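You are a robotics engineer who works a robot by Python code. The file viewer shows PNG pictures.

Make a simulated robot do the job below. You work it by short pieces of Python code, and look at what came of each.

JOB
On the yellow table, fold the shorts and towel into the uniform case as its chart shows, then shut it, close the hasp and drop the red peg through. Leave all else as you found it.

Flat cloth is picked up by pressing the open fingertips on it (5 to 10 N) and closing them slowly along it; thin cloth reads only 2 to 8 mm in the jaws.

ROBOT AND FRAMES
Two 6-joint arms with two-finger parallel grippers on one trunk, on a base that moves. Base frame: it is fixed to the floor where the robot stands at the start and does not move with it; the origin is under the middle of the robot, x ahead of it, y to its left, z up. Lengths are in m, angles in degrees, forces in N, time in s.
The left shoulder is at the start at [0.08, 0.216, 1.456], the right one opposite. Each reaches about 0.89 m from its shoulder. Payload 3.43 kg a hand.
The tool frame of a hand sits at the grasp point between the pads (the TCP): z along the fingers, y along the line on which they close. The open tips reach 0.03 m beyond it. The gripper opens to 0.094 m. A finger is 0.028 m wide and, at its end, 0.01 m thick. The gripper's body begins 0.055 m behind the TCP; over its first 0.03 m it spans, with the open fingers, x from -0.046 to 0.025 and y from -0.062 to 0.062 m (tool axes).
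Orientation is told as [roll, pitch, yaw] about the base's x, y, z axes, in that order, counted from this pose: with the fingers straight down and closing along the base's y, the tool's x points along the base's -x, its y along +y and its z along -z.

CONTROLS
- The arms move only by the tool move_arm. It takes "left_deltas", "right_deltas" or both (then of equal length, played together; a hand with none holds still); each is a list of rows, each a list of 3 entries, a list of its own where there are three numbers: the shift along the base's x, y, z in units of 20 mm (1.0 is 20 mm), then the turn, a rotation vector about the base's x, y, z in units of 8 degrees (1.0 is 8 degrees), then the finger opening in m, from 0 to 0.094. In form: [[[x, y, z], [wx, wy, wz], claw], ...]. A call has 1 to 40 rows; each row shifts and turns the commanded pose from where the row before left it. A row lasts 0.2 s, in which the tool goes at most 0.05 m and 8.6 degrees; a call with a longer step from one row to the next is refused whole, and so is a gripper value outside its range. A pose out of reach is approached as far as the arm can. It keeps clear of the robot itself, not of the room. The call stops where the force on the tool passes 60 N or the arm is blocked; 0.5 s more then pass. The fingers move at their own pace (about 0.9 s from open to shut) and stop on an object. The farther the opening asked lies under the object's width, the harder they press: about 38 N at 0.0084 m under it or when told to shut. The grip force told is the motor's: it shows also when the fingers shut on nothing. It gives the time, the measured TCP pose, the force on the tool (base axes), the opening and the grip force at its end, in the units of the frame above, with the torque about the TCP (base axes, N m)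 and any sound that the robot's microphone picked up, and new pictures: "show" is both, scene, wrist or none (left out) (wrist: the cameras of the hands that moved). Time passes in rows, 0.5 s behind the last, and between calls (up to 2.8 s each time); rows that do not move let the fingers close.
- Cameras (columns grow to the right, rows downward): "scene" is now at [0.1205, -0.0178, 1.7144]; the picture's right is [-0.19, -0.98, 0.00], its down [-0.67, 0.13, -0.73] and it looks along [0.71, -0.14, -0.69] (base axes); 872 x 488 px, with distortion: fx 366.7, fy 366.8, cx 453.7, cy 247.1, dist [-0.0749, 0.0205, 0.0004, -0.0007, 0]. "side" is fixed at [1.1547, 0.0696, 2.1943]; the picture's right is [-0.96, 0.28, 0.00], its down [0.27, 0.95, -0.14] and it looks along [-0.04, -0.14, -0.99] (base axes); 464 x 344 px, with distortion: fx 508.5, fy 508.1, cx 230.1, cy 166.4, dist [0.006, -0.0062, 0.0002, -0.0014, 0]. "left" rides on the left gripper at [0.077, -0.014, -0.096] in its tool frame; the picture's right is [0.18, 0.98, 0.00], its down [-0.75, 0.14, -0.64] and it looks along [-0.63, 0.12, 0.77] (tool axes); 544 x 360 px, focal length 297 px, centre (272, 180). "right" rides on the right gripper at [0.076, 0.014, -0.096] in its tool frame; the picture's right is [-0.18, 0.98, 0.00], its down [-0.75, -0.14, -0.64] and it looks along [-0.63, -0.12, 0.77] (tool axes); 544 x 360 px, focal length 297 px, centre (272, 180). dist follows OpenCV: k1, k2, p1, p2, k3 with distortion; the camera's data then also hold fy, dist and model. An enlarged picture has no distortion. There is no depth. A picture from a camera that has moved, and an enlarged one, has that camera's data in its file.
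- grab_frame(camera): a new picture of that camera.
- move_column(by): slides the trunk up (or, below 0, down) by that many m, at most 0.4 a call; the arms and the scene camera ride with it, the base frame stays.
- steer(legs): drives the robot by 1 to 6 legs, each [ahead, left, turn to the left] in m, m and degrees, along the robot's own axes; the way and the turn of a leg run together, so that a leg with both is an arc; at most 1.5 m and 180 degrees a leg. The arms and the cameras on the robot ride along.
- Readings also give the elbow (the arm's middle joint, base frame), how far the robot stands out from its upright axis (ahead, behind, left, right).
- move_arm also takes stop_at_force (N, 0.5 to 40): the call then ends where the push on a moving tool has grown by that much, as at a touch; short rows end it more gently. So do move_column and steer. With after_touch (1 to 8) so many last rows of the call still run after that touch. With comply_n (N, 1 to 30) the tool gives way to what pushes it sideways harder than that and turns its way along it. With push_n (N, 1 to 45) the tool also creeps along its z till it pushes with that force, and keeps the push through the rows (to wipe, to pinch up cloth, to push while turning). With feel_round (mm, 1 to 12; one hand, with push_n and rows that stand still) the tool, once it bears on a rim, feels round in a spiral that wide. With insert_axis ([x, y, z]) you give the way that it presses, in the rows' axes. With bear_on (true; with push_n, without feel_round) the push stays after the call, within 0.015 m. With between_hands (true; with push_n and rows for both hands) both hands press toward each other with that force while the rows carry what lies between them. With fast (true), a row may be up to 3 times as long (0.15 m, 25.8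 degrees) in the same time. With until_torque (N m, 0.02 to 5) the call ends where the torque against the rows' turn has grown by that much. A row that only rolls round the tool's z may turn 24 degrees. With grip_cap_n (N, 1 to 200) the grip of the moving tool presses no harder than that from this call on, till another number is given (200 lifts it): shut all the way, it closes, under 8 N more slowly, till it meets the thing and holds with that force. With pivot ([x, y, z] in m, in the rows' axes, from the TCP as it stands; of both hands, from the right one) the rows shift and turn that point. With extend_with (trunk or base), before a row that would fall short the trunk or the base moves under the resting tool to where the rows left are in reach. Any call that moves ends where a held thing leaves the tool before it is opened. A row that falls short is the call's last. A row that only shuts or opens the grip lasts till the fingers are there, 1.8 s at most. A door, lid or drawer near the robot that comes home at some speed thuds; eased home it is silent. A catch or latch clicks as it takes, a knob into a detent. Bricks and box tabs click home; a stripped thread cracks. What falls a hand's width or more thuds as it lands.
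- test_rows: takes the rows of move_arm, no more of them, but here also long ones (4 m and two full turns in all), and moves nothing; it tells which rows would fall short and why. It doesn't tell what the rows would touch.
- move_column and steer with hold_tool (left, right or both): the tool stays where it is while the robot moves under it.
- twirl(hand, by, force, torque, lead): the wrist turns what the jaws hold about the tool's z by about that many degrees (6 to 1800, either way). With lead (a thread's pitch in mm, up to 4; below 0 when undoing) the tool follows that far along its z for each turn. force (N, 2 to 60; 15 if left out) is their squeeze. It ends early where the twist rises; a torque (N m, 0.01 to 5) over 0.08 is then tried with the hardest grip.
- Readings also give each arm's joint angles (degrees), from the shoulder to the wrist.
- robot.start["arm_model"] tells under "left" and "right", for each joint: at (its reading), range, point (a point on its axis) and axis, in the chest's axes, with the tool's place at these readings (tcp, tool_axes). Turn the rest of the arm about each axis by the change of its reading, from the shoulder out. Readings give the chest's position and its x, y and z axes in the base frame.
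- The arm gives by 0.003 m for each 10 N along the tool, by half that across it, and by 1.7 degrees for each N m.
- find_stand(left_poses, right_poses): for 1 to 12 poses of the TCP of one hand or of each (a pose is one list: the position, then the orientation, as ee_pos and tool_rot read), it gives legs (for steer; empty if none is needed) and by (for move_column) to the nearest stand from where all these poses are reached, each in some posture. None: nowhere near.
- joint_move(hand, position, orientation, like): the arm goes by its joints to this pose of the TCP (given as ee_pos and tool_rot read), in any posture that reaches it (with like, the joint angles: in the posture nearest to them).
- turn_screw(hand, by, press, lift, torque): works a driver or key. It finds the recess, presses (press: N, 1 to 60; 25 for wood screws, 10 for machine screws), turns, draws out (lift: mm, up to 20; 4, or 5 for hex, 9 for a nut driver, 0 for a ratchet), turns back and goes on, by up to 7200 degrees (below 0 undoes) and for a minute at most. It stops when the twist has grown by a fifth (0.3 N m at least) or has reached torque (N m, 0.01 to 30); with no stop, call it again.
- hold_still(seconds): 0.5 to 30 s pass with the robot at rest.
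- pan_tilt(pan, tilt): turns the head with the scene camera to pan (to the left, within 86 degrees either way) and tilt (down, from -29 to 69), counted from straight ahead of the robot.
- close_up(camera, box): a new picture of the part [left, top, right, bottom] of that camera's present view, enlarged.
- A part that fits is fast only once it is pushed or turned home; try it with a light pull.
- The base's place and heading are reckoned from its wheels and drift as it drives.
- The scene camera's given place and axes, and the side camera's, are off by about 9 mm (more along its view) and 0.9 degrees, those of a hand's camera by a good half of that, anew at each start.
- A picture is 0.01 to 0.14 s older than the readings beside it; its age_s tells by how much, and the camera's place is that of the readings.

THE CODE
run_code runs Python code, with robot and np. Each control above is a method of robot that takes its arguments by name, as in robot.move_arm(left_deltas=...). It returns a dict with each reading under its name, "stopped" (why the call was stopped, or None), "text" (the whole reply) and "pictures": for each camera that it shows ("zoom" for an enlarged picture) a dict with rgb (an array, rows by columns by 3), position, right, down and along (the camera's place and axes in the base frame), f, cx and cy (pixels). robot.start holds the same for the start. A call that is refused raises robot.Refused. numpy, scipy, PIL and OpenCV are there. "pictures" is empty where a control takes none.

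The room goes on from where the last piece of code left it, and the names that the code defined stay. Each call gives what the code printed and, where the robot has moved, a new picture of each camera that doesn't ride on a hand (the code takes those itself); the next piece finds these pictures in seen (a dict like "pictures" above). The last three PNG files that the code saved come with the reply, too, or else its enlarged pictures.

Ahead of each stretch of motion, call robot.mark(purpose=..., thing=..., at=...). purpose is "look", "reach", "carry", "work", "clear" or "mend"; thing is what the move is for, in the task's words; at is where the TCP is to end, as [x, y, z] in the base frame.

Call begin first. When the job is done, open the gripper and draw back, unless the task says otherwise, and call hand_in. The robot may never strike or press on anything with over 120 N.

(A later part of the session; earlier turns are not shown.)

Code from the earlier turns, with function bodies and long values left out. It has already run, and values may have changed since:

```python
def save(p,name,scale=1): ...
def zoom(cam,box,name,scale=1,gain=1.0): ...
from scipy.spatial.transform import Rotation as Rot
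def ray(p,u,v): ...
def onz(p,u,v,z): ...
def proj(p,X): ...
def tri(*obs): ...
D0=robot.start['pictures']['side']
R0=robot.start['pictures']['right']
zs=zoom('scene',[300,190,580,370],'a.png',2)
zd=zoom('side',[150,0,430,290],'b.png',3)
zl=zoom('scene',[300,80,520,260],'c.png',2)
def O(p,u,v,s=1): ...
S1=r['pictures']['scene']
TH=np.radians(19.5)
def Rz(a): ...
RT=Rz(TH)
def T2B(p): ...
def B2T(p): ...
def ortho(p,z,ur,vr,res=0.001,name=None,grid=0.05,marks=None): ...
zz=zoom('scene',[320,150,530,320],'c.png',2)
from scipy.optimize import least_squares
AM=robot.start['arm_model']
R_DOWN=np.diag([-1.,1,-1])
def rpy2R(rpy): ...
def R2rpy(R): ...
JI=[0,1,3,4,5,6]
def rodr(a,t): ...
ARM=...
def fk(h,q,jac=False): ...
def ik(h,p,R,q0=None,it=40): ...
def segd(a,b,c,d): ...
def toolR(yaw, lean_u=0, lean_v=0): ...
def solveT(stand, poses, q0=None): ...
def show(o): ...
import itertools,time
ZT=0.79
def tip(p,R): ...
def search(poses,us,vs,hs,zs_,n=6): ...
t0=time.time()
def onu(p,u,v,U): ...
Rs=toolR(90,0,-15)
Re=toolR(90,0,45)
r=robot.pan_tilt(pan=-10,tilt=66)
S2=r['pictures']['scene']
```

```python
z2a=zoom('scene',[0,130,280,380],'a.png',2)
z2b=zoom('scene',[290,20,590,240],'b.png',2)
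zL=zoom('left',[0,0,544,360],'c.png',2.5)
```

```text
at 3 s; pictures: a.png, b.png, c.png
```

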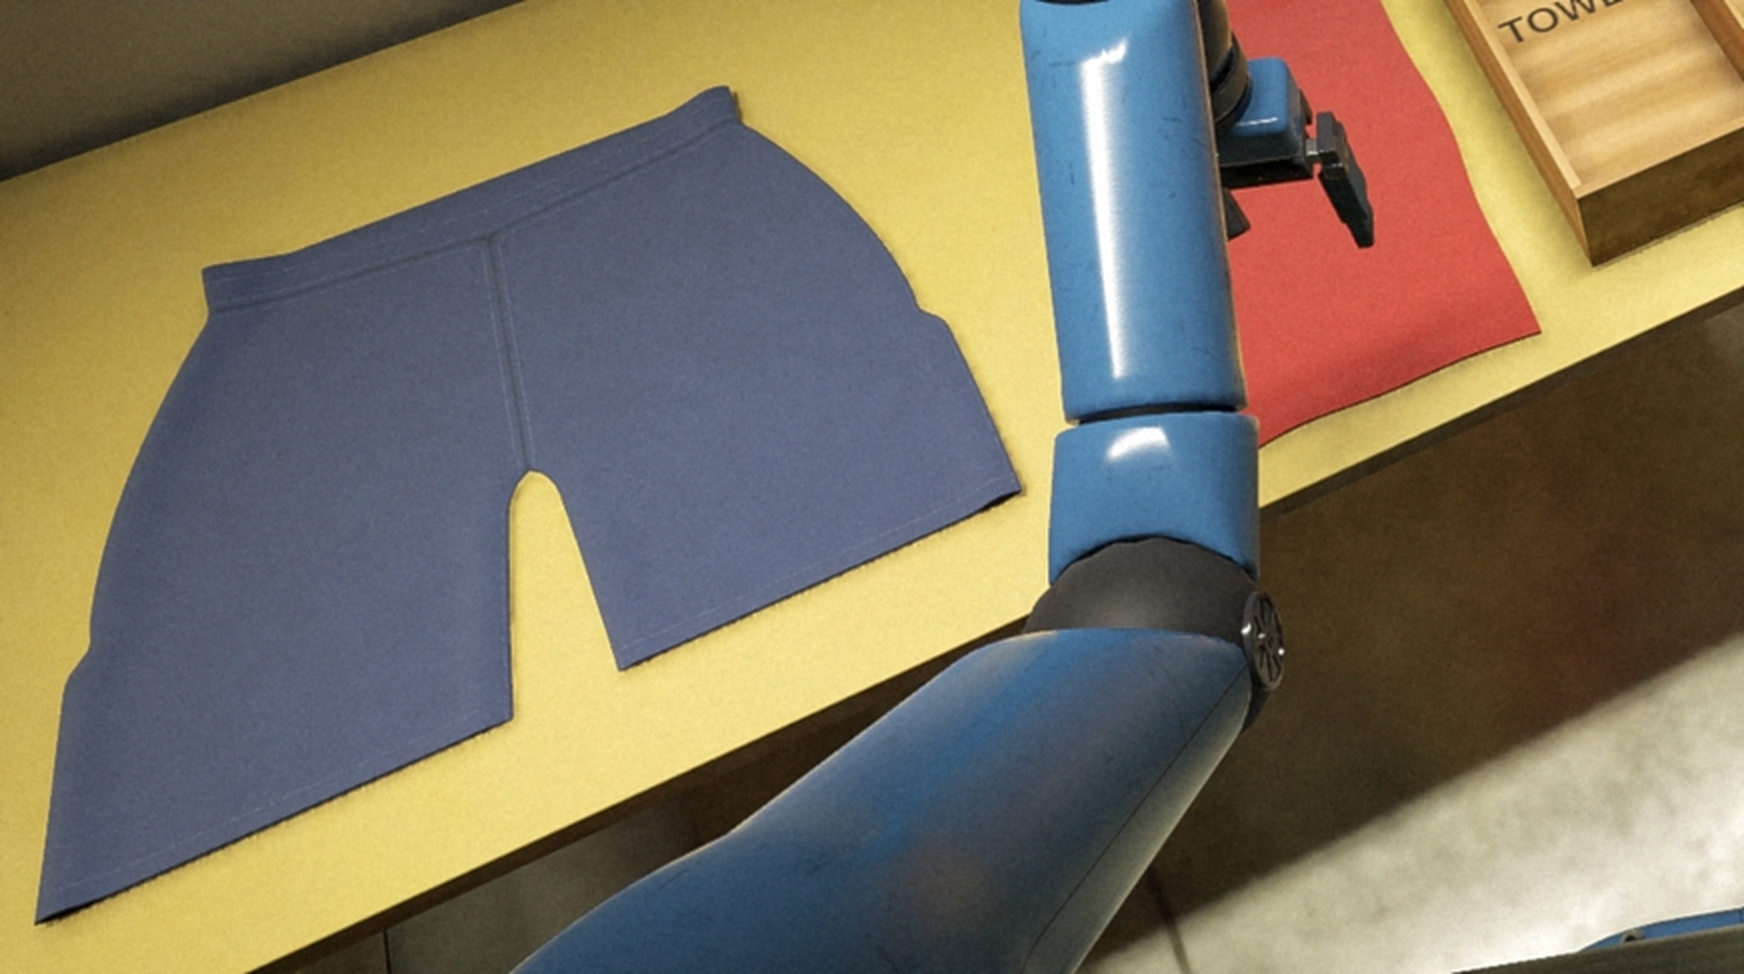

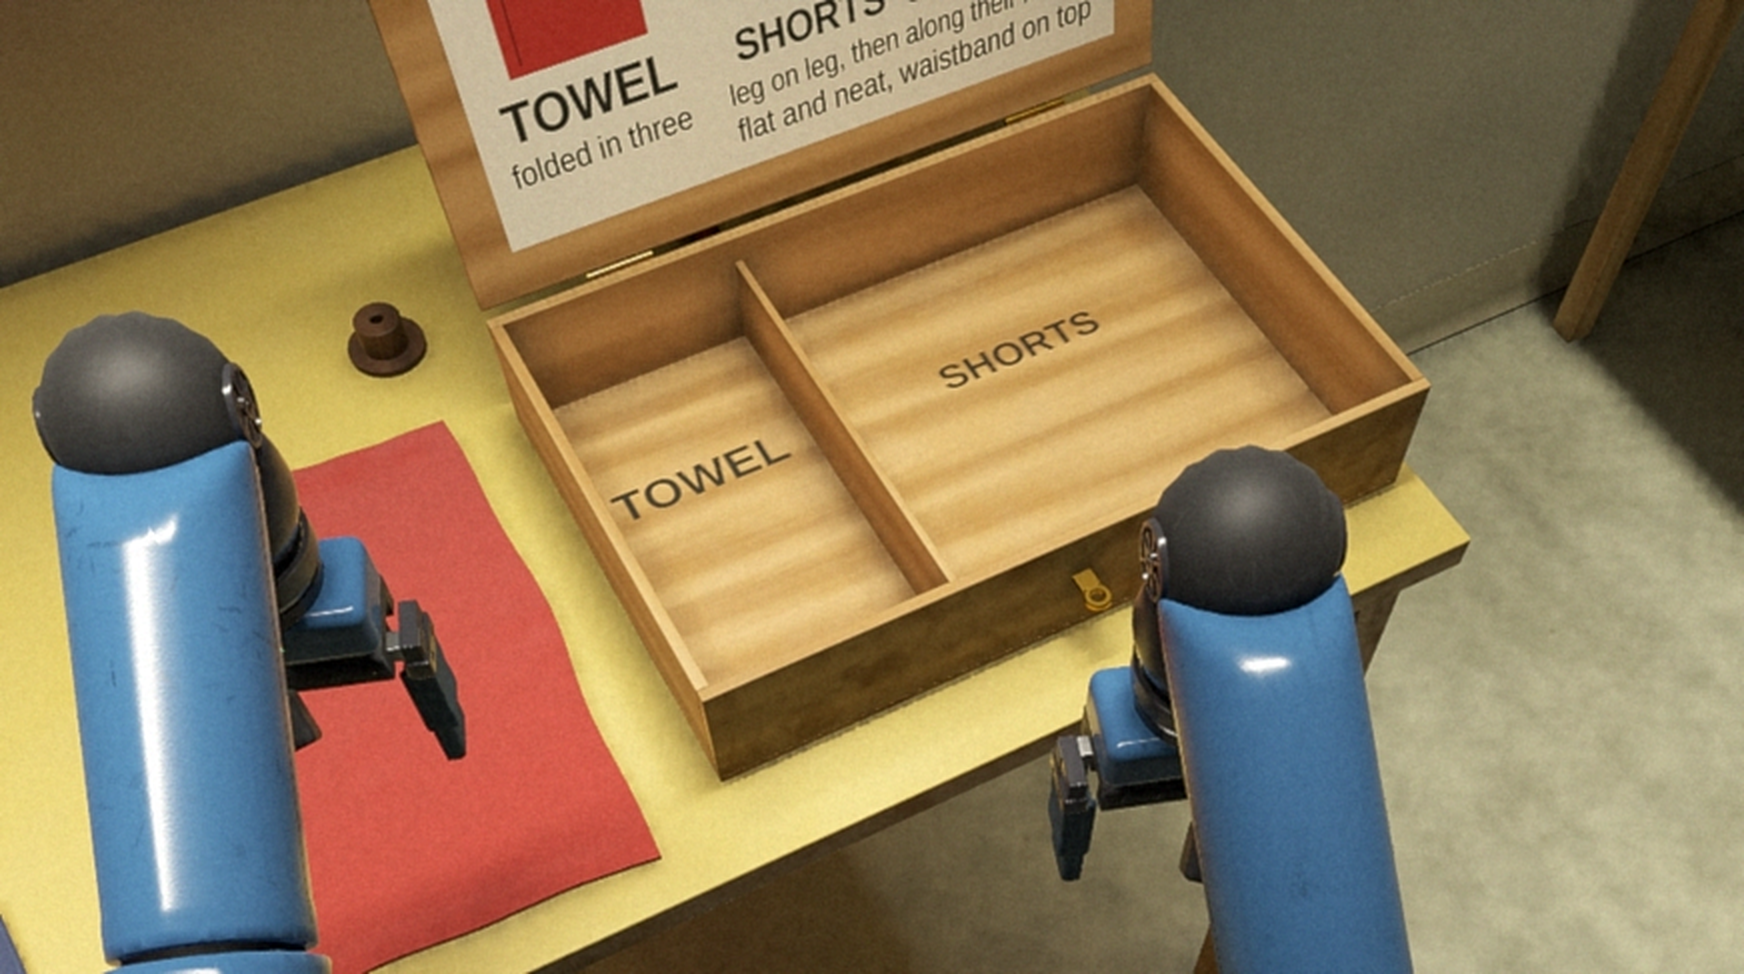

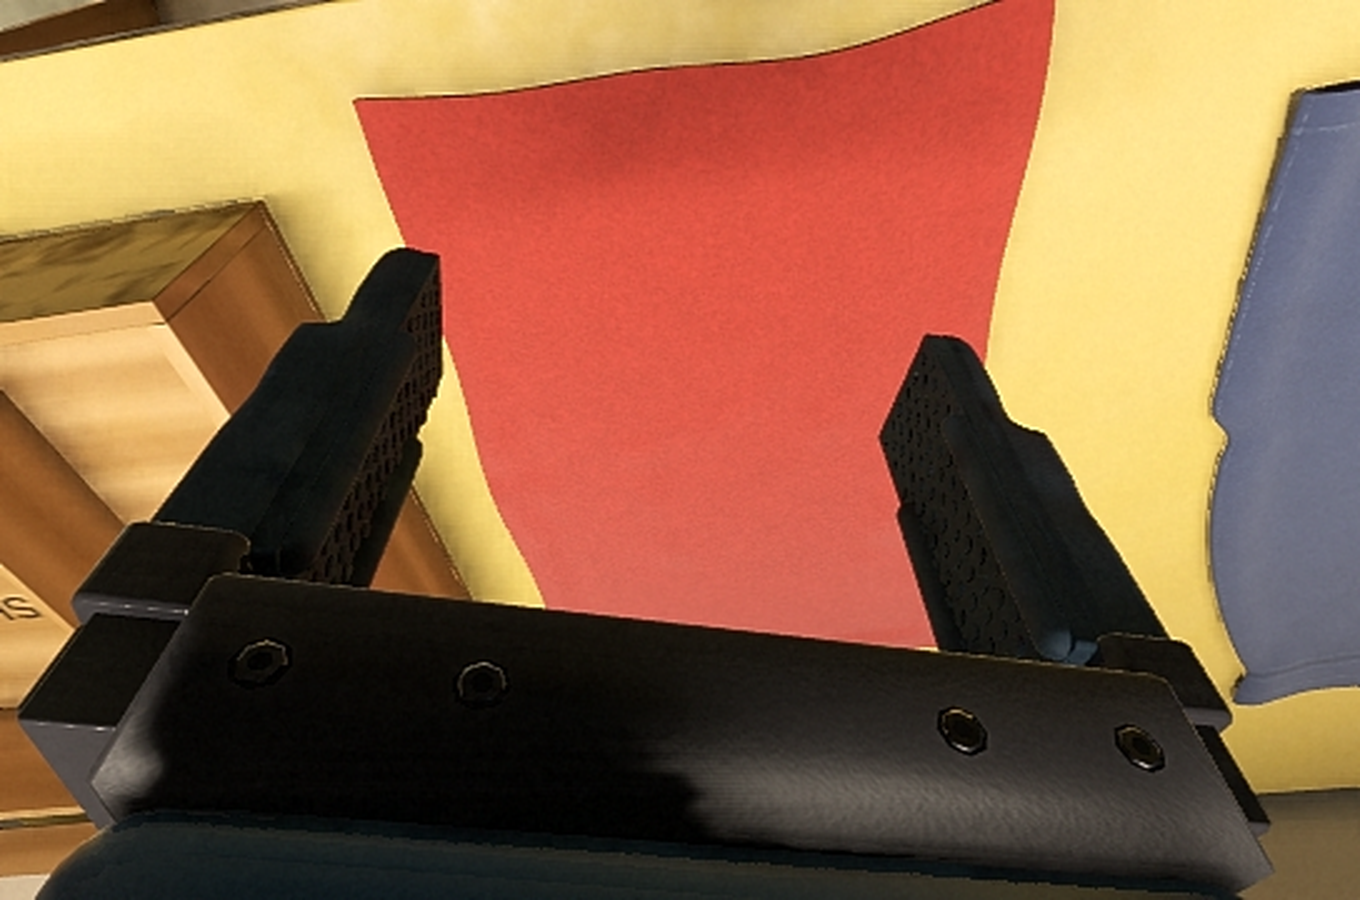

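```python
CAL={c:np.zeros(6) for c in ('scene','side','left','right')}
def cor(p,c,cal=None):
    x=(cal or CAL)[c];Rm=np.array([p['right'],p['down'],p['along']],float).T
    U_,_,Vt=np.linalg.svd(Rm);Rm=U_@Vt
    q=dict(p);R2=Rm@Rot.from_rotvec(x[3:]).as_matrix()
    q['position']=np.array(p['position'])+Rm@x[:3];q['right'],q['down'],q['along']=R2.T
    return q
def toolpt(r,h,loc): return np.array(r[h+'_ee_pos'])+rpy2R(r[h+'_tool_rot'])@np.array(loc)
st=robot.start
def sc(p,u,v,s): return ('scene',)+O(p,u,v,s)
def sd(p,u,v,s): return ('side',)+O(p,u,v,s)
def lf(p,u,v,s): return ('left',)+O(p,u,v,s)
def rt(p,u,v,s): return ('right',)+O(p,u,v,s)
OBS={
'rim_FL':[sc(zs,624,790,2),sd(zd,1150,640,3),sc(z2b,704,702,2),lf(zL,155,302,2.5)],
'rim_FR':[sc(zs,1479,402,2),sd(zd,698,53,3),sc(z2b,1430,385,2)],
'rim_BR':[sc(zs,1143,84,2),sd(zd,305,322,3),sc(z2b,1153,74,2)],
'rim_BL':[sc(zs,397,343,2),sd(zd,749,935,3),sc(z2b,487,320,2),sc(S1,1336,533,2)],
'bot_FL':[sc(zs,642,888,2),sc(z2b,722,780,2),lf(zL,264,201,2.5),sc(S1,1263,759,2)],
'bot_FR':[sc(zs,1452,507,2),sc(z2b,1396,482,2)],
'floor_BR':[sc(zs,1132,187,2),sd(zd,340,349,3),sc(z2b,1139,185,2)],
'div_B':[sc(zs,689,276,2),sd(zd,603,712,3),sc(z2b,741,262,2)],
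'staple':[sc(zs,1109,648,2),sd(zd,933,334,3),sc(z2b,1098,595,2),rt(R0,1161-761.6,355,1.4)],
'table_FR':[sc(zs,1549,571,2),sd(zd,742,39,3),sc(z2b,1469,541,2)],
'towel_BR':[sc(zs,333,447,2),sd(zd,746,1012,3),sc(z2b,443,421,2),sc(S1,1281,541,2)],
'towel_FR':[sd(zd,1197,691,3),sc(z2b,661,857,2),lf(zL,354,100,2.5),sc(S1,1211,760,2)],
'lid_TR':[sc(zl,1274,143,2),sd(zd,92,209,3)],
'stand':[sc(zs,269,337,2),('side',D0,263.5,305.7),sc(z2b,376,319,2)],
'hem_RO':[sc(zz,1202,872,2),sc(z2a,1021,490,2),lf(zL,1296,92,2.5)],
'hem_RI':[sc(zz,758,667,2),sc(z2a,619,669,2)],
'hem_LI':[sc(zz,663,620,2),sc(z2a,511,718,2)],
'crotch':[sc(zz,887,443,2),sc(z2a,531,471,2)],
'notchR':[sc(zz,1303,612,2),sc(z2a,917,307,2),lf(zL,1226,432,2.5)],
'waistL':[sc(zz,880,98,2),sc(z2a,202,268,2)],
}
KNOWN=[(sc(z2b,456,758,2),toolpt(st,'left',[0.014,-0.052,0.03])),(sc(z2b,1071,879,2),toolpt(st,'right',[0.014,0.052,0.03])),
(sc(zs,305,883,2),toolpt(st,'left',[0.014,-0.052,0.03])),(sc(S1,1189,664,2),toolpt(st,'left',[0.014,-0.052,0.03])),
(lf(zL,438,254,2.5),toolpt(st,'left',[0.014,-0.047,0.03])),(lf(zL,926,335,2.5),toolpt(st,'left',[0.014,0.047,0.03])),(lf(zL,879,437,2.5),toolpt(st,'left',[-0.014,0.047,0.03]))]
ZG={'table':['bot_FL','bot_FR','table_FR','towel_BR','towel_FR'],'rim':['rim_FL','rim_FR','rim_BR','rim_BL'],'sh':['hem_RO','hem_RI','hem_LI','crotch','notchR']}
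def ba(OBS,KNOWN,zt=None):
    names=list(OBS);X0=np.array([tri(*[o[1:] for o in OBS[n]])[0] for n in names])
    cs=list(CAL)
    def res(x,det=False):
        cal={c:x[6*i:6*i+6] for i,c in enumerate(cs)};zt_,zr=x[24:26];X=x[26:].reshape(-1,3);out=[];lab=[]
        def err(o,Xp,sig):
            c,p,u,v=o;q=cor(p,c,cal);oo,d=ray(q,u,v);w=Xp-oo;n=np.linalg.norm(w);e=np.cross(d,w/n);return e/np.hypot(0.0008,sig/n)
        for n,Xp in zip(names,X):
            for o in OBS[n]: out.append(err(o,Xp,0.0007));lab.append((n,o[0]))
        for o,Xp in KNOWN: out.append(err(o,Xp,0.002));lab.append(('known',o[0]))
        if det: return [(l,round(float(np.linalg.norm(e)),1)) for l,e in zip(lab,out) if np.linalg.norm(e)>2]
        for c in cs:
            k=1 if c in('scene','side') else 0.55
            out.append(cal[c]/np.array([.005,.005,.008,.009,.009,.009])/k)
        for g,z0,sg in (('table',zt_,0.001),('rim',zr,0.0007),('sh',zt_+0.004,0.003)):
            out.append(np.array([(X[names.index(n)][2]-z0)/sg for n in ZG[g]]))
        if zt: out.append(np.array([(zt_-zt)/0.001]))
        return np.concatenate(out)
    s=least_squares(res,np.r_[np.zeros(24),0.79,0.87,X0.ravel()],loss='soft_l1')
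    x=s.x
    for i,c in enumerate(cs): CAL[c]=x[6*i:6*i+6];print(c,x[6*i:6*i+3],np.degrees(x[6*i+3:6*i+6]))
    print('table',x[24],'rim',x[25],res(x,True))
    return dict(zip(names,x[26:].reshape(-1,3))),x[24]
P,ZT=ba(OBS,KNOWN)
for k in P: print(k,B2T(P[k]))
```

```text
scene [-0.0004 -0.0128 -0.0052] [ 0.0368 -0.375  -0.7636]
side [-0.001   0.0004  0.0043] [0.1866 0.0794 0.5919]
left [ 0.0005 -0.002  -0.0028] [-0.3308  0.0648  0.4453]
right [ 0.0009 -0.0024  0.0011] [ 0.1656  0.0624 -0.0215]
table 0.7980118469060019 rim 0.8904816224818197 [(('rim_BL', 'scene'), 3.9), (('floor_BR', 'side'), 2.5)]
rim_FL [ 0.6567 -0.1925  0.8902]
rim_FR [ 0.6516 -0.7395  0.8905]
rim_BR [ 1.0115 -0.7418  0.8906]
rim_BL [ 1.0158 -0.1964  0.8907]
bot_FL [ 0.6568 -0.1924  0.7979]
bot_FR [ 0.6497 -0.7399  0.798 ]
floor_BR [ 0.9965 -0.7309  0.8104]
div_B [ 1.0033 -0.3834  0.8732]
staple [ 0.6311 -0.466   0.8547]
table_FR [ 0.5813 -0.757   0.7972]
towel_BR [ 1.0448 -0.1444  0.7983]
towel_FR [ 0.6226 -0.1323  0.7987]
lid_TR [ 1.0953 -0.7443  1.2497]
stand [ 1.1391 -0.1357  0.822 ]
hem_RO [0.6816 0.2527 0.8016]
hem_RI [0.6819 0.5319 0.8017]
hem_LI [0.6824 0.6002 0.8021]
crotch [0.8689 0.5634 0.8016]
notchR [0.8697 0.2804 0.8019]
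waistL [1.1708 0.7591 0.8047]
at 3 s; pictures: none, as the robot has not moved
```

```python
_=ortho(cor(z2a,'scene'),ZT+0.005,(0.55,1.25),(0.15,1.0),0.0007,'a.png')
_=ortho(cor(D0,'side'),ZT,(0.55,1.25),(-0.8,0.2),0.0008,'b.png')
```

```text
at 3 s; pictures: a.png, b.png
```

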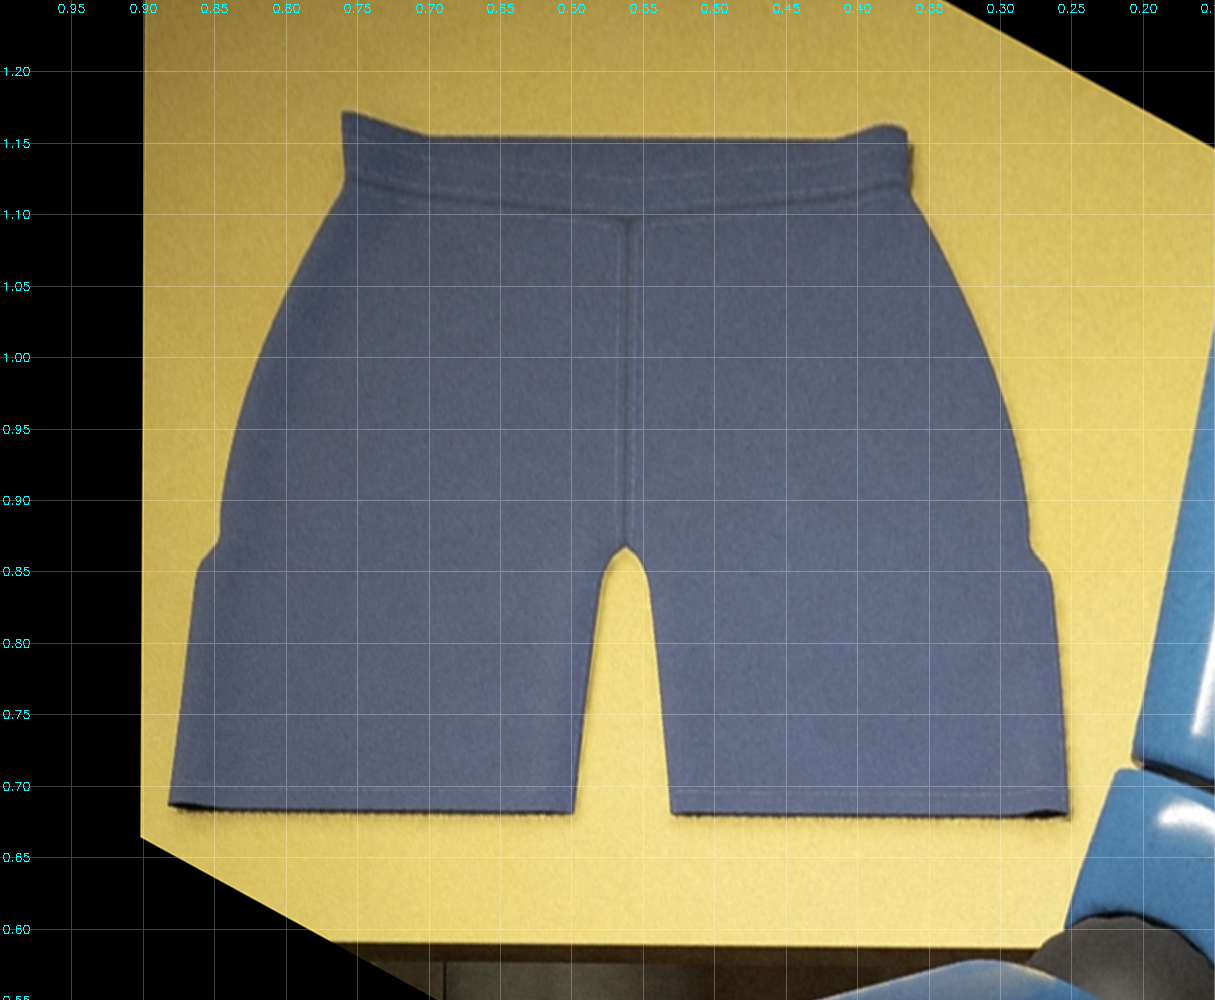

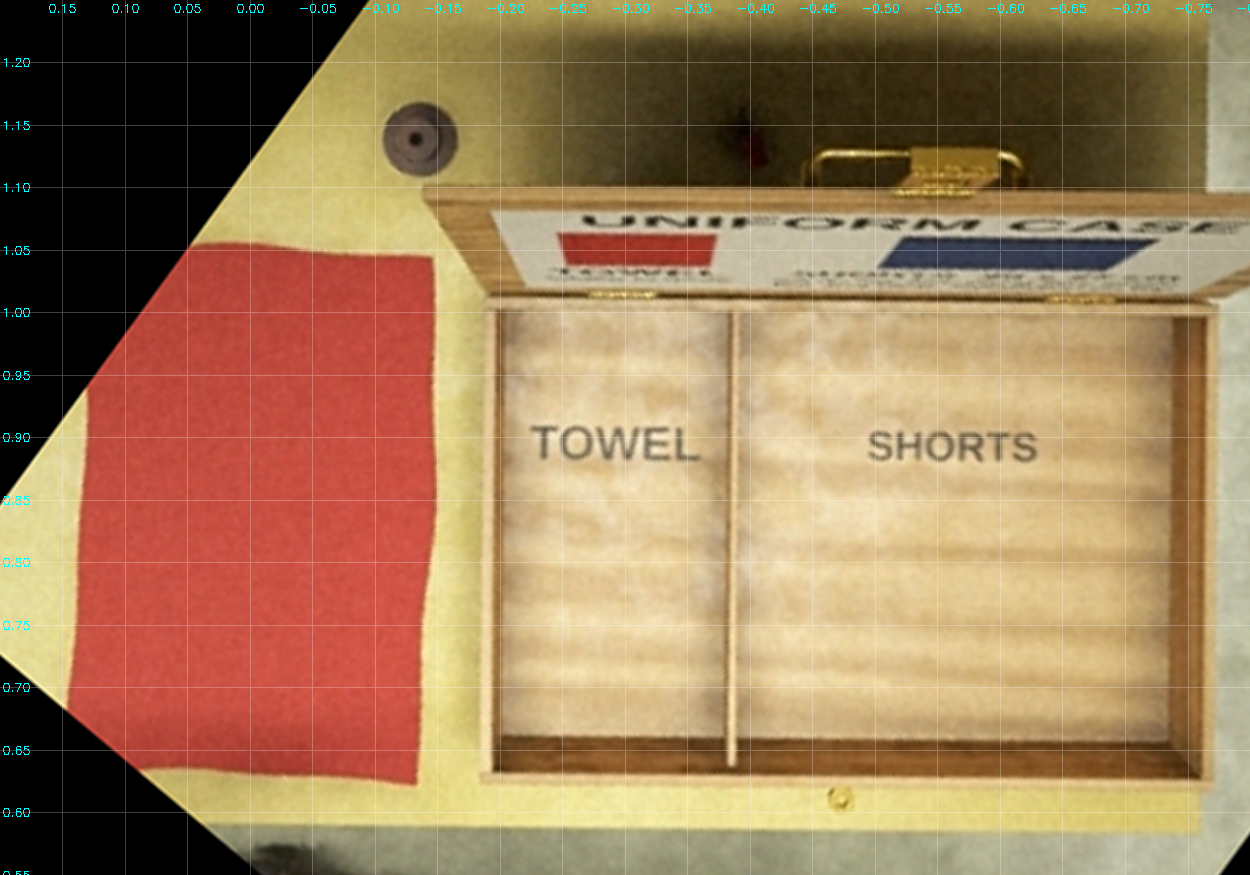

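```python
AX=0.562
def foldpose(s,leanN=(0,45),leanF=(-15,45),hN=0.25,hF=0.15):
    a=np.pi*s;p=1.5
    c,sn=np.cos(a),np.sin(a);k=(abs(c)**p+abs(sn)**p)**(-1/p)
    out={}
    for h,u,r,H,ln in (('left',0.735,0.29,hN,leanN),('right',1.10,0.18,hF,leanF)):
        R=toolR(90,0,ln[0]+(ln[1]-ln[0])*s)
        out[h]=(tip([u,AX-r*c*k,ZT+0.005+H*sn*k+0.012*s],R),R)
    return out
def score(st,poses):
    o=solveT(st,poses)
    if max(o[h]['e'] for h in poses)>0.001: return -9,o
    ext=min((o[h]['q'][2]-18)/10 for h in poses)
    return min(min(o[h]['mg'] for h in poses)/5,(o.get('d',1)-0.125)/0.02,(min(o[h]['el'][2] for h in poses)-0.89)/0.03,ext),o
vs=np.arange(0.0,0.86,0.04)
for u0,hd,z in [(0.34,45,1.35),(0.34,45,1.40),(0.36,50,1.42),(0.34,55,1.38),(0.34,35,1.33)]:
    print(u0,hd,z,'   v from 0 step .04')
    for s in np.linspace(0,1,11):
        ps=foldpose(s)
        print('%.1f'%s,''.join('#' if x>1 else '+' if x>0 else '.' for x in [score((u0,v,hd,z),ps)[0] for v in vs]))
```

```text
0.34 45 1.35    v from 0 step .04
0.0 .....+................
0.1 ......................
0.2 ......................
0.3 ......................
0.4 ......................
0.5 ......................
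0.6 ......................
0.7 ......................
0.8 ................++#+..
0.9 ..................+###
1.0 ......................
0.34 45 1.4    v from 0 step .04
0.0 .......++.............
0.1 ......+...............
0.2 ......+...............
0.3 ......................
0.4 ......................
0.5 ......................
0.6 ......................
0.7 ...............+++....
0.8 .................###+.
0.9 ....................+#
1.0 ......................
0.36 50 1.42    v from 0 step .04
0.0 .....+#+..............
0.1 .....+................
0.2 .....#+...............
0.3 ......................
0.4 ......................
0.5 ......................
0.6 ......................
0.7 ..............++#+....
0.8 ................####+.
0.9 ...................###
1.0 ......................
0.34 55 1.38    v from 0 step .04
0.0 ....++................
0.1 ....+.................
0.2 ....++................
0.3 ......................
0.4 ......................
0.5 ......................
0.6 ......................
0.7 ...............++.....
0.8 ...............###+...
0.9 .................+####
1.0 .....................+
0.34 35 1.33    v from 0 step .04
0.0 ......+...............
0.1 ......................
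0.2 ......................
0.3 ......................
0.4 ......................
0.5 ......................
0.6 ......................
0.7 ......................
0.8 ..................+#..
0.9 ....................##
1.0 ......................
at 3 s; pictures: none, as the robot has not moved
```

```python
def foldpose(s,lu=(0,0),leanN=(0,40),leanF=(-15,40),hN=0.25,hF=0.15):
    a=np.pi*s;p=1.5
    c,sn=np.cos(a),np.sin(a);k=(abs(c)**p+abs(sn)**p)**(-1/p)
    out={}
    for h,u,r,H,ln,l in (('left',0.735,0.29,hN,leanN,lu[0]),('right',1.10,0.18,hF,leanF,lu[1])):
        R=toolR(90,l,ln[0]+(ln[1]-ln[0])*s)
        out[h]=(tip([u,AX-r*c*k,ZT+0.005+H*sn*k+0.012*s],R),R)
    return out
vs=np.arange(0.0,0.86,0.04)
for lu in [(-20,-25),(-10,-35)]:
  for u0,hd,z in [(0.34,45,1.42),(0.34,30,1.42),(0.34,60,1.42)]:
    print(lu,u0,hd,z,'   v from 0 step .04')
    for s in np.linspace(0,1,11):
        ps=foldpose(s,lu)
        print('%.1f'%s,''.join('#' if x>1 else '+' if x>0 else '.' for x in [score((u0,v,hd,z),ps)[0] for v in vs]))
show(solveT((0.34,0.45,45,1.42),foldpose(0.5,(-20,-25))))
```

```text
(-20, -25) 0.34 45 1.42    v from 0 step .04
0.0 ...+##................
0.1 ...##+................
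0.2 ...+##+...............
0.3 ....###+..............
0.4 .....+##+.............
0.5 .......++++...........
0.6 .........+##++........
0.7 ............###+......
0.8 ..............####+...
0.9 .................#####
1.0 ....................##
(-20, -25) 0.34 30 1.42    v from 0 step .04
0.0 ......##..............
0.1 .....++...............
0.2 ......#+..............
0.3 ......+#+.............
0.4 ........#+............
0.5 ..........++..........
0.6 ............##+.......
0.7 ..............###+....
0.8 ................+###+.
0.9 ...................+##
1.0 ......................
(-20, -25) 0.34 60 1.42    v from 0 step .04
0.0 .+##+.................
0.1 .###+.................
0.2 .+##+.................
0.3 ..+##+............+...
0.4 ....##++............+.
0.5 .....###+.............
0.6 .......+###+..........
0.7 ..........####+.......
0.8 ............#####+....
0.9 ..............+#####+.
1.0 ..................####
(-10, -35) 0.34 45 1.42    v from 0 step .04
0.0 ...+..................
0.1 ..++..................
0.2 ...#+.................
0.3 ....++................
0.4 ......................
0.5 ......................
0.6 ......................
0.7 ...........++#+.......
0.8 .............+###+....
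0.9 ................####+.
1.0 ...................+##
(-10, -35) 0.34 30 1.42    v from 0 step .04
0.0 .....+................
0.1 ......................
0.2 .....+................
0.3 ......+...............
0.4 ......................
0.5 ......................
0.6 ......................
0.7 .............+#+......
0.8 ................##+...
0.9 ..................+###
1.0 ......................
(-10, -35) 0.34 60 1.42    v from 0 step .04
0.0 .+....................
0.1 .#+...................
0.2 .#++..................
0.3 ..#++.................
0.4 ...+++................
0.5 .....+................
0.6 .......++++...........
0.7 .........####+........
0.8 ...........+###++.....
0.9 ..............#####+..
1.0 .................+####
   left e0.0000 [ -47.   19.  112.   20. -109.   99.] mg 6 el [0.39 0.65 1.09] wr [0.66 0.64 1.27]
   right e0.0001 [ 15.  29.  76. -23. -89. -60.] mg 26 el [0.73 0.46 1.12] wr [1.   0.61 1.17]
   dist 0.107
at 3 s; pictures: none, as the robot has not moved
```

```python
from scipy.optimize import minimize
def pose(u,v,h,lu,lv,yaw=90):
    R=toolR(yaw,lu,lv);return (tip([u,v,ZT+h],R),R)
def keys(x):
    u0,vA,hd,z,lu1n,lu1f,lv1n,lv1f,lu3n,lu3f,dz,dv=x;D=0.29
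    K0={'left':pose(0.735,0.272,0.003,0,0),'right':pose(1.10,0.385,0.003,0,-8)}
    K1={'left':pose(0.742,AX-D/2,0.235,lu1n,lv1n),'right':pose(1.092,AX-D/2,0.10,lu1f,lv1f)}
    K3={'left':pose(0.735,0.852,0.02,lu3n,32),'right':pose(1.10,0.742,0.02,lu3f,25)}
    return [((u0,vA,hd,z),K0),((u0,vA,hd,z),K1),((u0,vA+D+dv,hd,z-dz),K3)]
def sc2(st,poses):
    o=solveT(st,poses);c=[]
    for h in poses:
        c+= [(o[h]['mg']-3)/8-o[h]['e']*300,(0.672-np.linalg.norm(o[h]['wr']-o[h]['sh']))/0.015-o[h]['e']*300,(o[h]['el'][2]-0.9)/0.03]
    c.append((o['d']-0.125)/0.02)
    return np.array(c),o
def f(y,dz,dv):
    x=np.r_[y*np.array([.1,.1,20,.1,20,20,20,20,20,20]),dz,dv]
    c=np.concatenate([sc2(*k)[0] for k in keys(x)])
    return np.log(np.sum(np.exp(-3*np.clip(c,-50,50))))/3+0.1*(y[8]**2+y[9]**2)+0.03*np.sum(y[4:8]**2)
for dz,dv in [(0,0),(0.1,0),(0,0.1)]:
    y0=np.array([3.4,2.6,2.3,13.8,-1,-1,0.5,0,-0.5,-1.2])
    s=minimize(f,y0,args=(dz,dv),method='Powell',bounds=[(3,3.5),(1,4),(1,3.2),(12,15),(-2,0),(-2,0),(-1,1.5),(-1,1.5),(-1.7,0),(-1.7,0)],options=dict(maxfev=1500,xtol=1e-2,ftol=1e-3))
    x=np.r_[s.x*np.array([.1,.1,20,.1,20,20,20,20,20,20]),dz,dv];print(x.round(3),s.fun)
    for k in keys(x):
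        c,o=sc2(*k);print(c.min().round(2));show(o)
```

```text
[  0.349   0.288  53.334   1.41  -23.21   -0.103   5.828  -3.793  -7.658 -33.22    0.      0.   ] 0.6163045660272006
0.07
   left e0.0000 [-76.  38.  38.   0. -76. 112.] mg 31 el [0.46 0.39 1.15] wr [0.73 0.27 1.04]
   right e0.0000 [ 40.  36.  41.   8. -76. -78.] mg 39 el [0.81 0.28 1.14] wr [1.1  0.35 1.03]
   dist 0.126
0.93
   left e0.0000 [ -59.   19.  109.    4. -105.   96.] mg 10 el [0.38 0.47 1.08] wr [0.65 0.44 1.25]
   right e0.0000 [ 34.  34.  64.   4. -96. -71.] mg 19 el [0.79 0.3  1.13] wr [1.09 0.4  1.13]
   dist 0.149
0.05
   left e0.0000 [-30.  32.  44.  32. -85.  59.] mg 30 el [0.43 0.86 1.12] wr [0.71 0.98 1.02]
   right e0.0001 [ 15.  35.  35. -44. -68. -28.] mg 33 el [0.76 0.66 1.14] wr [0.98 0.84 1.  ]
   dist 0.254
[  0.35    0.199  57.225   1.39  -28.518  -0.976  -1.351  -0.719  -5.567 -22.493   0.1     0.   ] 0.14129571200736316
0.33
   left e0.0000 [-69.  32.  53.   0. -85. 102.] mg 30 el [0.43 0.34 1.1 ] wr [0.73 0.27 1.04]
   right e0.0000 [ 36.  40.  38.   8. -75. -71.] mg 36 el [0.82 0.24 1.14] wr [1.1  0.35 1.03]
   dist 0.133
1.23
   left e0.0000 [ -53.   19.  112.    1. -102.   87.] mg 13 el [0.37 0.39 1.06] wr [0.63 0.41 1.24]
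   right e0.0000 [ 30.  39.  57.   0. -95. -63.] mg 20 el [0.8  0.27 1.13] wr [1.09 0.41 1.13]
   dist 0.180
0.82
   left e0.0000 [ -26.   42.   49.   31. -103.   61.] mg 12 el [0.44 0.81 1.05] wr [0.72 0.98 1.02]
   right e0.0000 [ 15.  45.  43. -33. -90. -42.] mg 25 el [0.78 0.63 1.06] wr [1.02 0.84 1.01]
   dist 0.270
[  0.35    0.201  56.501   1.39  -28.59   -1.05   -1.36   -0.753  -6.877 -21.388   0.      0.1  ] 0.11794311386425527
0.3
   left e0.0000 [-69.  31.  54.   0. -85. 102.] mg 30 el [0.43 0.34 1.1 ] wr [0.73 0.27 1.04]
   right e0.0000 [ 35.  40.  38.   8. -75. -71.] mg 36 el [0.82 0.24 1.14] wr [1.1  0.35 1.03]
   dist 0.133
1.21
   left e0.0000 [ -53.   19.  112.    0. -102.   87.] mg 13 el [0.37 0.4  1.06] wr [0.63 0.41 1.24]
   right e0.0000 [ 29.  39.  57.   0. -95. -63.] mg 20 el [0.8  0.27 1.13] wr [1.09 0.41 1.13]
   dist 0.180
0.94
   left e0.0000 [-35.  33.  47.  32. -88.  63.] mg 27 el [0.43 0.86 1.11] wr [0.71 0.98 1.02]
   right e0.0000 [ 23.  35.  44. -33. -79. -45.] mg 36 el [0.77 0.67 1.11] wr [1.02 0.84 1.02]
   dist 0.266
at 3 s; pictures: none, as the robot has not moved
```

```python
from scipy.spatial.transform import Slerp
ST=dict(robot.start); ST.update({k:v for k,v in r.items() if k!='pictures'})
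def upd(r):
    ST.update({k:v for k,v in r.items() if k!='pictures'});return r
def cur(h):  # table frame
    return B2T(ST[h+'_ee_pos']),RT.T@rpy2R(ST[h+'_tool_rot'])
def stand():
    x,y,hd=ST['robot x, y, heading'];p=B2T([x,y,0]);return (p[0],p[1],hd-np.degrees(TH),ST['chest position'][2])
def rows_from(h,seq,start=None):
    p,R=start or cur(h);rows=[]
    for q,Q,w in seq:
        d=RT@(np.array(q)-p)/0.02;rv=RT@Rot.from_matrix(Q@R.T).as_rotvec(degrees=True)/8
        rows.append([[float(a) for a in d],[float(a) for a in rv],float(w)]);p,R=np.array(q),Q
    return rows
def lerp(a,b,t):
    rv=Rot.from_matrix(b[1]@a[1].T).as_rotvec()
    return (a[0]+(b[0]-a[0])*t,Rot.from_rotvec(rv*t).as_matrix()@a[1])
def rel(p_R,frm,to):
    # pose as seen from stand frm, re-expressed for stand to
    p,R=p_R;Ra=Rz(np.radians(frm[2]));Rb=Rz(np.radians(to[2]))
    return (Rb@Ra.T@(p-np.array([frm[0],frm[1],frm[3]]))+np.array([to[0],to[1],to[3]]),Rb@Ra.T@R)
def testrel(st,Ks,n=12):
    me=stand();rows={}
    for h in Ks[0]:
        a=cur(h);seq=[]
        for K in Ks:
            b=rel(K[h],st,me);seq+=[lerp(a,b,t)+(0.06,) for t in np.linspace(0,1,n+1)[1:]];a=b
        rows[h+'_deltas']=rows_from(h,seq)
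    return robot.test_rows(**rows)
K0={'left':pose(0.72,0.272,0.003,0,3),'right':pose(1.115,0.385,0.003,0,-14)}
K1={'left':pose(0.742,AX-0.145,0.235,-25,3),'right':pose(1.092,AX-0.145,0.10,-5,0)}
for stA in [(0.35,0.2,55,1.39),(0.35,0.22,45,1.39),(0.35,0.25,35,1.39),(0.35,0.12,50,1.35)]:
    print(stA);show(solveT(stA,K0));show(solveT(stA,K1))
    print(testrel(stA,[K0,K1])['text'])
```

```text
(0.35, 0.2, 55, 1.39)
   left e0.0001 [-67.  27.  62.   3. -88. 102.] mg 27 el [0.41 0.35 1.08] wr [0.72 0.28 1.04]
   right e0.0000 [ 36.  45.  28.  14. -69. -76.] mg 26 el [0.84 0.23 1.16] wr [1.12 0.33 1.03]
   dist 0.179
   left e0.0001 [ -50.   21.  111.    6. -107.   87.] mg 8 el [0.38 0.4  1.06] wr [0.64 0.43 1.25]
   right e0.0000 [ 26.  38.  60.  -2. -93. -61.] mg 22 el [0.79 0.26 1.13] wr [1.07 0.42 1.13]
   dist 0.177
left hand would fall short: row 11, 12 (row 11: the arm would meet the robot's body; short by 0.049 m and 3.0 degrees; no clear posture reaches the last pose from here; it does with the base 0.0 m ahead and -0.1 to the left; with extend_with the robot looks for a place from which the rows are in reach)
(0.35, 0.22, 45, 1.39)
   left e0.0001 [-62.  22.  69.   3. -90. 107.] mg 25 el [0.42 0.38 1.07] wr [0.72 0.28 1.04]
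   right e0.0098 [ 25.  46.  26.  14. -67. -75.] mg 24 el [0.85 0.23 1.21] wr [1.11 0.33 1.03]
   dist 0.218
   left e0.0001 [ -45.   16.  118.    3. -109.   91.] mg 6 el [0.39 0.43 1.05] wr [0.64 0.43 1.25]
   right e0.0000 [ 15.  42.  52.  -2. -90. -60.] mg 25 el [0.79 0.26 1.15] wr [1.07 0.42 1.13]
   dist 0.187
left hand would fall short: row 11, 12 (row 11: the arm would meet the robot's body; short by 0.006 m and 0.0 degrees; the last pose is in reach with the trunk moved by 0.05 m; with extend_with the robot looks for a place from which the rows are in reach)
right hand would fall short: row 12 (row 12: the arm is stretched; short by 0.01 m and 1.0 degrees; another posture of the arm reaches the last pose; with extend_with the robot looks for a place from which the rows are in reach)
(0.35, 0.25, 35, 1.39)
   left e0.0002 [-59.  18.  74.   3. -92. 114.] mg 23 el [0.43 0.41 1.06] wr [0.72 0.28 1.04]
   right e0.0296 [ 15.  47.  27.  13. -69. -74.] mg 25 el [0.85 0.23 1.23] wr [1.09 0.32 1.04]
   dist 0.226
   left e0.0000 [ -42.   11.  125.    0. -111.   96.] mg 4 el [0.4  0.46 1.04] wr [0.64 0.43 1.25]
   right e0.0000 [  6.  48.  41.  -2. -85. -61.] mg 30 el [0.79 0.26 1.17] wr [1.07 0.42 1.13]
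   dist 0.192
left hand would fall short: row 12 (row 12: the arm would meet the robot's body; short by 0.017 m and 2.0 degrees; another posture of the arm reaches the last pose; with extend_with the robot looks for a place from which the rows are in reach)
right hand would fall short: row 11, 12 (row 11: the arm is stretched; short by 0.004 m and 1.0 degrees; another posture of the arm reaches the last pose; with extend_with the robot looks for a place from which the rows are in reach)
(0.35, 0.12, 50, 1.35)
   left e0.0000 [-54.  21.  77.   3. -98.  95.] mg 17 el [0.4  0.31 1.03] wr [0.72 0.28 1.04]
   right e0.0151 [ 22.  50.  27.  13. -71. -66.] mg 25 el [0.86 0.2  1.21] wr [1.1  0.32 1.04]
   dist 0.233
   left e0.0000 [ -35.   24.  114.   10. -114.   80.] mg 1 el [0.41 0.37 1.03] wr [0.64 0.43 1.25]
   right e0.0000 [ 13.  53.  39.  -3. -88. -53.] mg 27 el [0.82 0.23 1.16] wr [1.07 0.42 1.13]
   dist 0.220
right hand would fall short: row 12 (row 12: the arm is stretched; short by 0.013 m and 2.0 degrees; another posture of the arm reaches the last pose; with extend_with the robot looks for a place from which the rows are in reach)
at 3 s; pictures: scene, side
```

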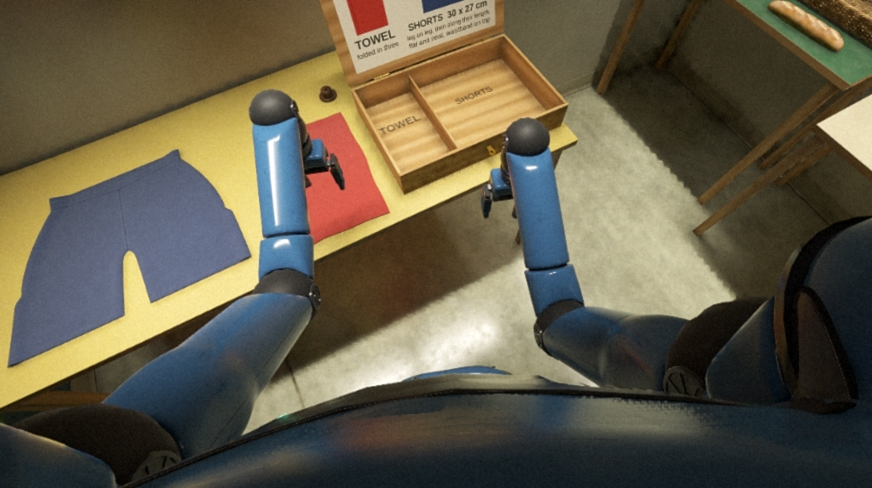

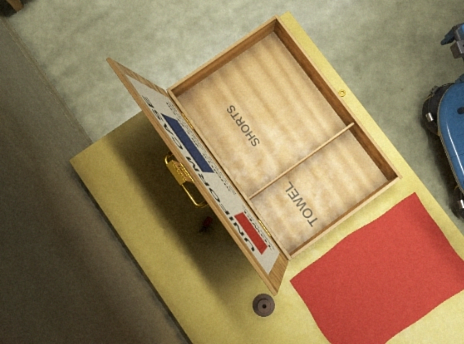

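```python
def testB(h,pts,R=R_DOWN,w=0.02):
    seq=[(B2T(p),RT.T@R,w) for p in pts]
    return robot.test_rows(**{h+'_deltas':rows_from(h,seq)})
for ang in (0,-30,-50,-75):
    d=np.array([np.cos(np.radians(ang)),np.sin(np.radians(ang)),0])
    ds=np.arange(0.40,0.04,-0.02)
    t=testB('right',[d*a+[0,0,0.80] for a in ds],R=rpy2R([0,0,180+ang-90]) if False else R_DOWN)
    print(ang,t['text'][:260])
print(t.keys())
K0={'left':pose(0.72,0.272,0.003,0,5),'right':pose(1.11,0.385,0.003,0,-10)}
import re
for u0,hd,z in [(0.35,55,1.36),(0.35,50,1.36),(0.37,45,1.37),(0.37,50,1.38),(0.35,62,1.36)]:
    for vA in (0.05,0.1,0.15,0.2):
        stA=(u0,vA,hd,z);o=solveT(stA,K0)
        t=testrel(stA,[K0],10)['text']
        print(stA,'d %.3f ext %.3f'%(o['d'],np.linalg.norm(o['right']['wr']-o['right']['sh'])),np.round(o['left']['q']),re.sub(r'; with extend.*?\)','',t)[:150].replace('\n',' | '))
```

```text
0 right hand would fall short: row 12, 13, 14, 15, 16, 17, 18 (row 12: the arm would meet the robot's body; short by 0.02 m and 0.0 degrees; no clear posture reaches the last pose from here; it does with the base -0.141 m ahead and 0.141 to the left; with extend
-30 right hand would fall short: row 10, 11, 12, 13, 14, 15, 16, 17, 18 (row 10: the arm would meet the robot's body; short by 0.01 m and 0.0 degrees; no clear posture reaches the last pose from here; it does with the base 0.0 m ahead and 0.2 to the left; with ext
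-50 right hand would fall short: row 1, 2, 3, 4, 5, 6, 7, 8, 9, 10, 11, 12, 13, 14, 15, 16, 17, 18 (row 1: the arm would meet the robot's body; short by 0.018 m and 0.0 degrees; no clear posture reaches the last pose from here; it does with the base 0.0 m ahead an
-75 right hand would fall short: row 1, 2, 3, 4, 5, 6, 7, 8, 9, 10, 11, 12, 13, 14, 15, 16, 17, 18 (row 1: the arm would meet the robot's body; short by 0.217 m and 0.0 degrees; no clear posture reaches the last pose from here; it does with the base 0.0 m ahead an
dict_keys(['stopped', 'text', 'right hand would fall short', 'pictures'])
(0.35, 0.05, 55, 1.36) d 0.203 ext 0.679 [-49.  25.  70.   5. -95.  84.] right hand would fall short: row 9, 10 (row 9: the arm is stretched; short by 0.01 m and 1.0 degrees; the last pose is in reach with the trunk moved b
(0.35, 0.1, 55, 1.36) d 0.235 ext 0.682 [-55.  24.  71.   5. -95.  90.] right hand would fall short: row 10 (row 10: the arm is stretched; short by 0.016 m and 2.0 degrees; the last pose is in reach with the trunk moved by
(0.35, 0.15, 55, 1.36) d 0.181 ext 0.678 [-60.  24.  70.   5. -94.  96.] left hand would fall short: row 10 (row 10: the arm would meet the robot's body; short by 0.034 m and 2.0 degrees; no clear posture reaches the last p
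(0.35, 0.2, 55, 1.36) d 0.137 ext 0.662 [-66.  26.  68.   5. -93. 101.] left hand would fall short: row 9, 10 (row 9: the arm would meet the robot's body; short by 0.032 m and 2.0 degrees; no clear posture reaches the last
(0.35, 0.05, 50, 1.36) d 0.198 ext 0.673 [-45.  21.  75.   5. -97.  86.] right hand would fall short: row 9, 10 (row 9: the arm is stretched; short by 0.025 m and 3.0 degrees; the last pose is in reach with the trunk moved 
(0.35, 0.1, 50, 1.36) d 0.227 ext 0.683 [-51.  21.  76.   5. -97.  91.] right hand would fall short: row 10 (row 10: the arm is stretched; short by 0.029 m and 4.0 degrees; the last pose is in reach with the trunk moved by
(0.35, 0.15, 50, 1.36) d 0.231 ext 0.682 [-57.  22.  75.   5. -96.  97.] right hand would fall short: row 10 (row 10: the arm is stretched; short by 0.006 m and 1.0 degrees; the last pose is in reach with the trunk moved by
(0.35, 0.2, 50, 1.36) d 0.158 ext 0.672 [-62.  23.  72.   5. -94. 103.] left hand would fall short: row 10 (row 10: the arm would meet the robot's body; short by 0.055 m and 4.0 degrees; no clear posture reaches the last p
(0.37, 0.05, 45, 1.37) d 0.213 ext 0.677 [-41.  15.  83.   5. -98.  86.] right hand would fall short: row 9, 10 (row 9: the arm is stretched; short by 0.029 m and 5.0 degrees; the last pose is in reach with the trunk moved 
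(0.37, 0.1, 45, 1.37) d 0.194 ext 0.672 [-47.  15.  83.   5. -98.  93.] right hand would fall short: row 9, 10 (row 9: the arm is stretched; short by 0.005 m and 1.0 degrees; the last pose is in reach with the trunk moved 
(0.37, 0.15, 45, 1.37) d 0.244 ext 0.681 [-53.  15.  82.   5. -97.  99.] right hand would fall short: row 10 (row 10: the arm is stretched; short by 0.008 m and 1.0 degrees; the last pose is in reach with the trunk moved by
(0.37, 0.2, 45, 1.37) d 0.172 ext 0.674 [-60.  17.  80.   5. -95. 105.] left hand would fall short: row 10 (row 10: the arm would meet the robot's body; short by 0.024 m and 2.0 degrees; no clear posture reaches the last p
(0.37, 0.05, 50, 1.38) d 0.208 ext 0.673 [-45.  18.  77.   5. -95.  85.] right hand would fall short: row 9, 10 (row 9: the arm is stretched; short by 0.02 m and 3.0 degrees; the last pose is in reach with the trunk moved b
(0.37, 0.1, 50, 1.38) d 0.205 ext 0.679 [-51.  18.  77.   5. -95.  91.] right hand would fall short: row 10 (row 10: the arm is stretched; short by 0.023 m and 3.0 degrees; the last pose is in reach with the trunk moved by
(0.37, 0.15, 50, 1.38) d 0.225 ext 0.684 [-57.  18.  76.   5. -94.  97.] every row is in reach
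(0.37, 0.2, 50, 1.38) d 0.159 ext 0.667 [-63.  20.  74.   5. -93. 103.] left hand would fall short: row 10 (row 10: the arm would meet the robot's body; short by 0.057 m and 4.0 degrees; no clear posture reaches the last p
(0.35, 0.05, 62, 1.36) d 0.239 ext 0.681 [-54.  29.  63.   5. -92.  82.] right hand would fall short: row 10 (row 10: the arm is stretched; short by 0.023 m and 2.0 degrees; the last pose is in reach with the trunk moved by
(0.35, 0.1, 62, 1.36) d 0.203 ext 0.683 [-60.  28.  64.   5. -93.  88.] left hand would fall short: row 10 (row 10: the arm would meet the robot's body; short by 0.031 m and 1.0 degrees; no clear posture reaches the last p
(0.35, 0.15, 62, 1.36) d 0.149 ext 0.664 [-65.  28.  64.   5. -92.  93.] left hand would fall short: row 9, 10 (row 9: the arm would meet the robot's body; short by 0.028 m and 1.0 degrees; no clear posture reaches the last
(0.35, 0.2, 62, 1.36) d 0.117 ext 0.649 [-71.  29.  62.   5. -91.  99.] left hand would fall short: row 8, 9, 10 (row 8: the arm would meet the robot's body; short by 0.014 m and 1.0 degrees; no clear posture reaches the l
at 3 s; pictures: scene, side
```

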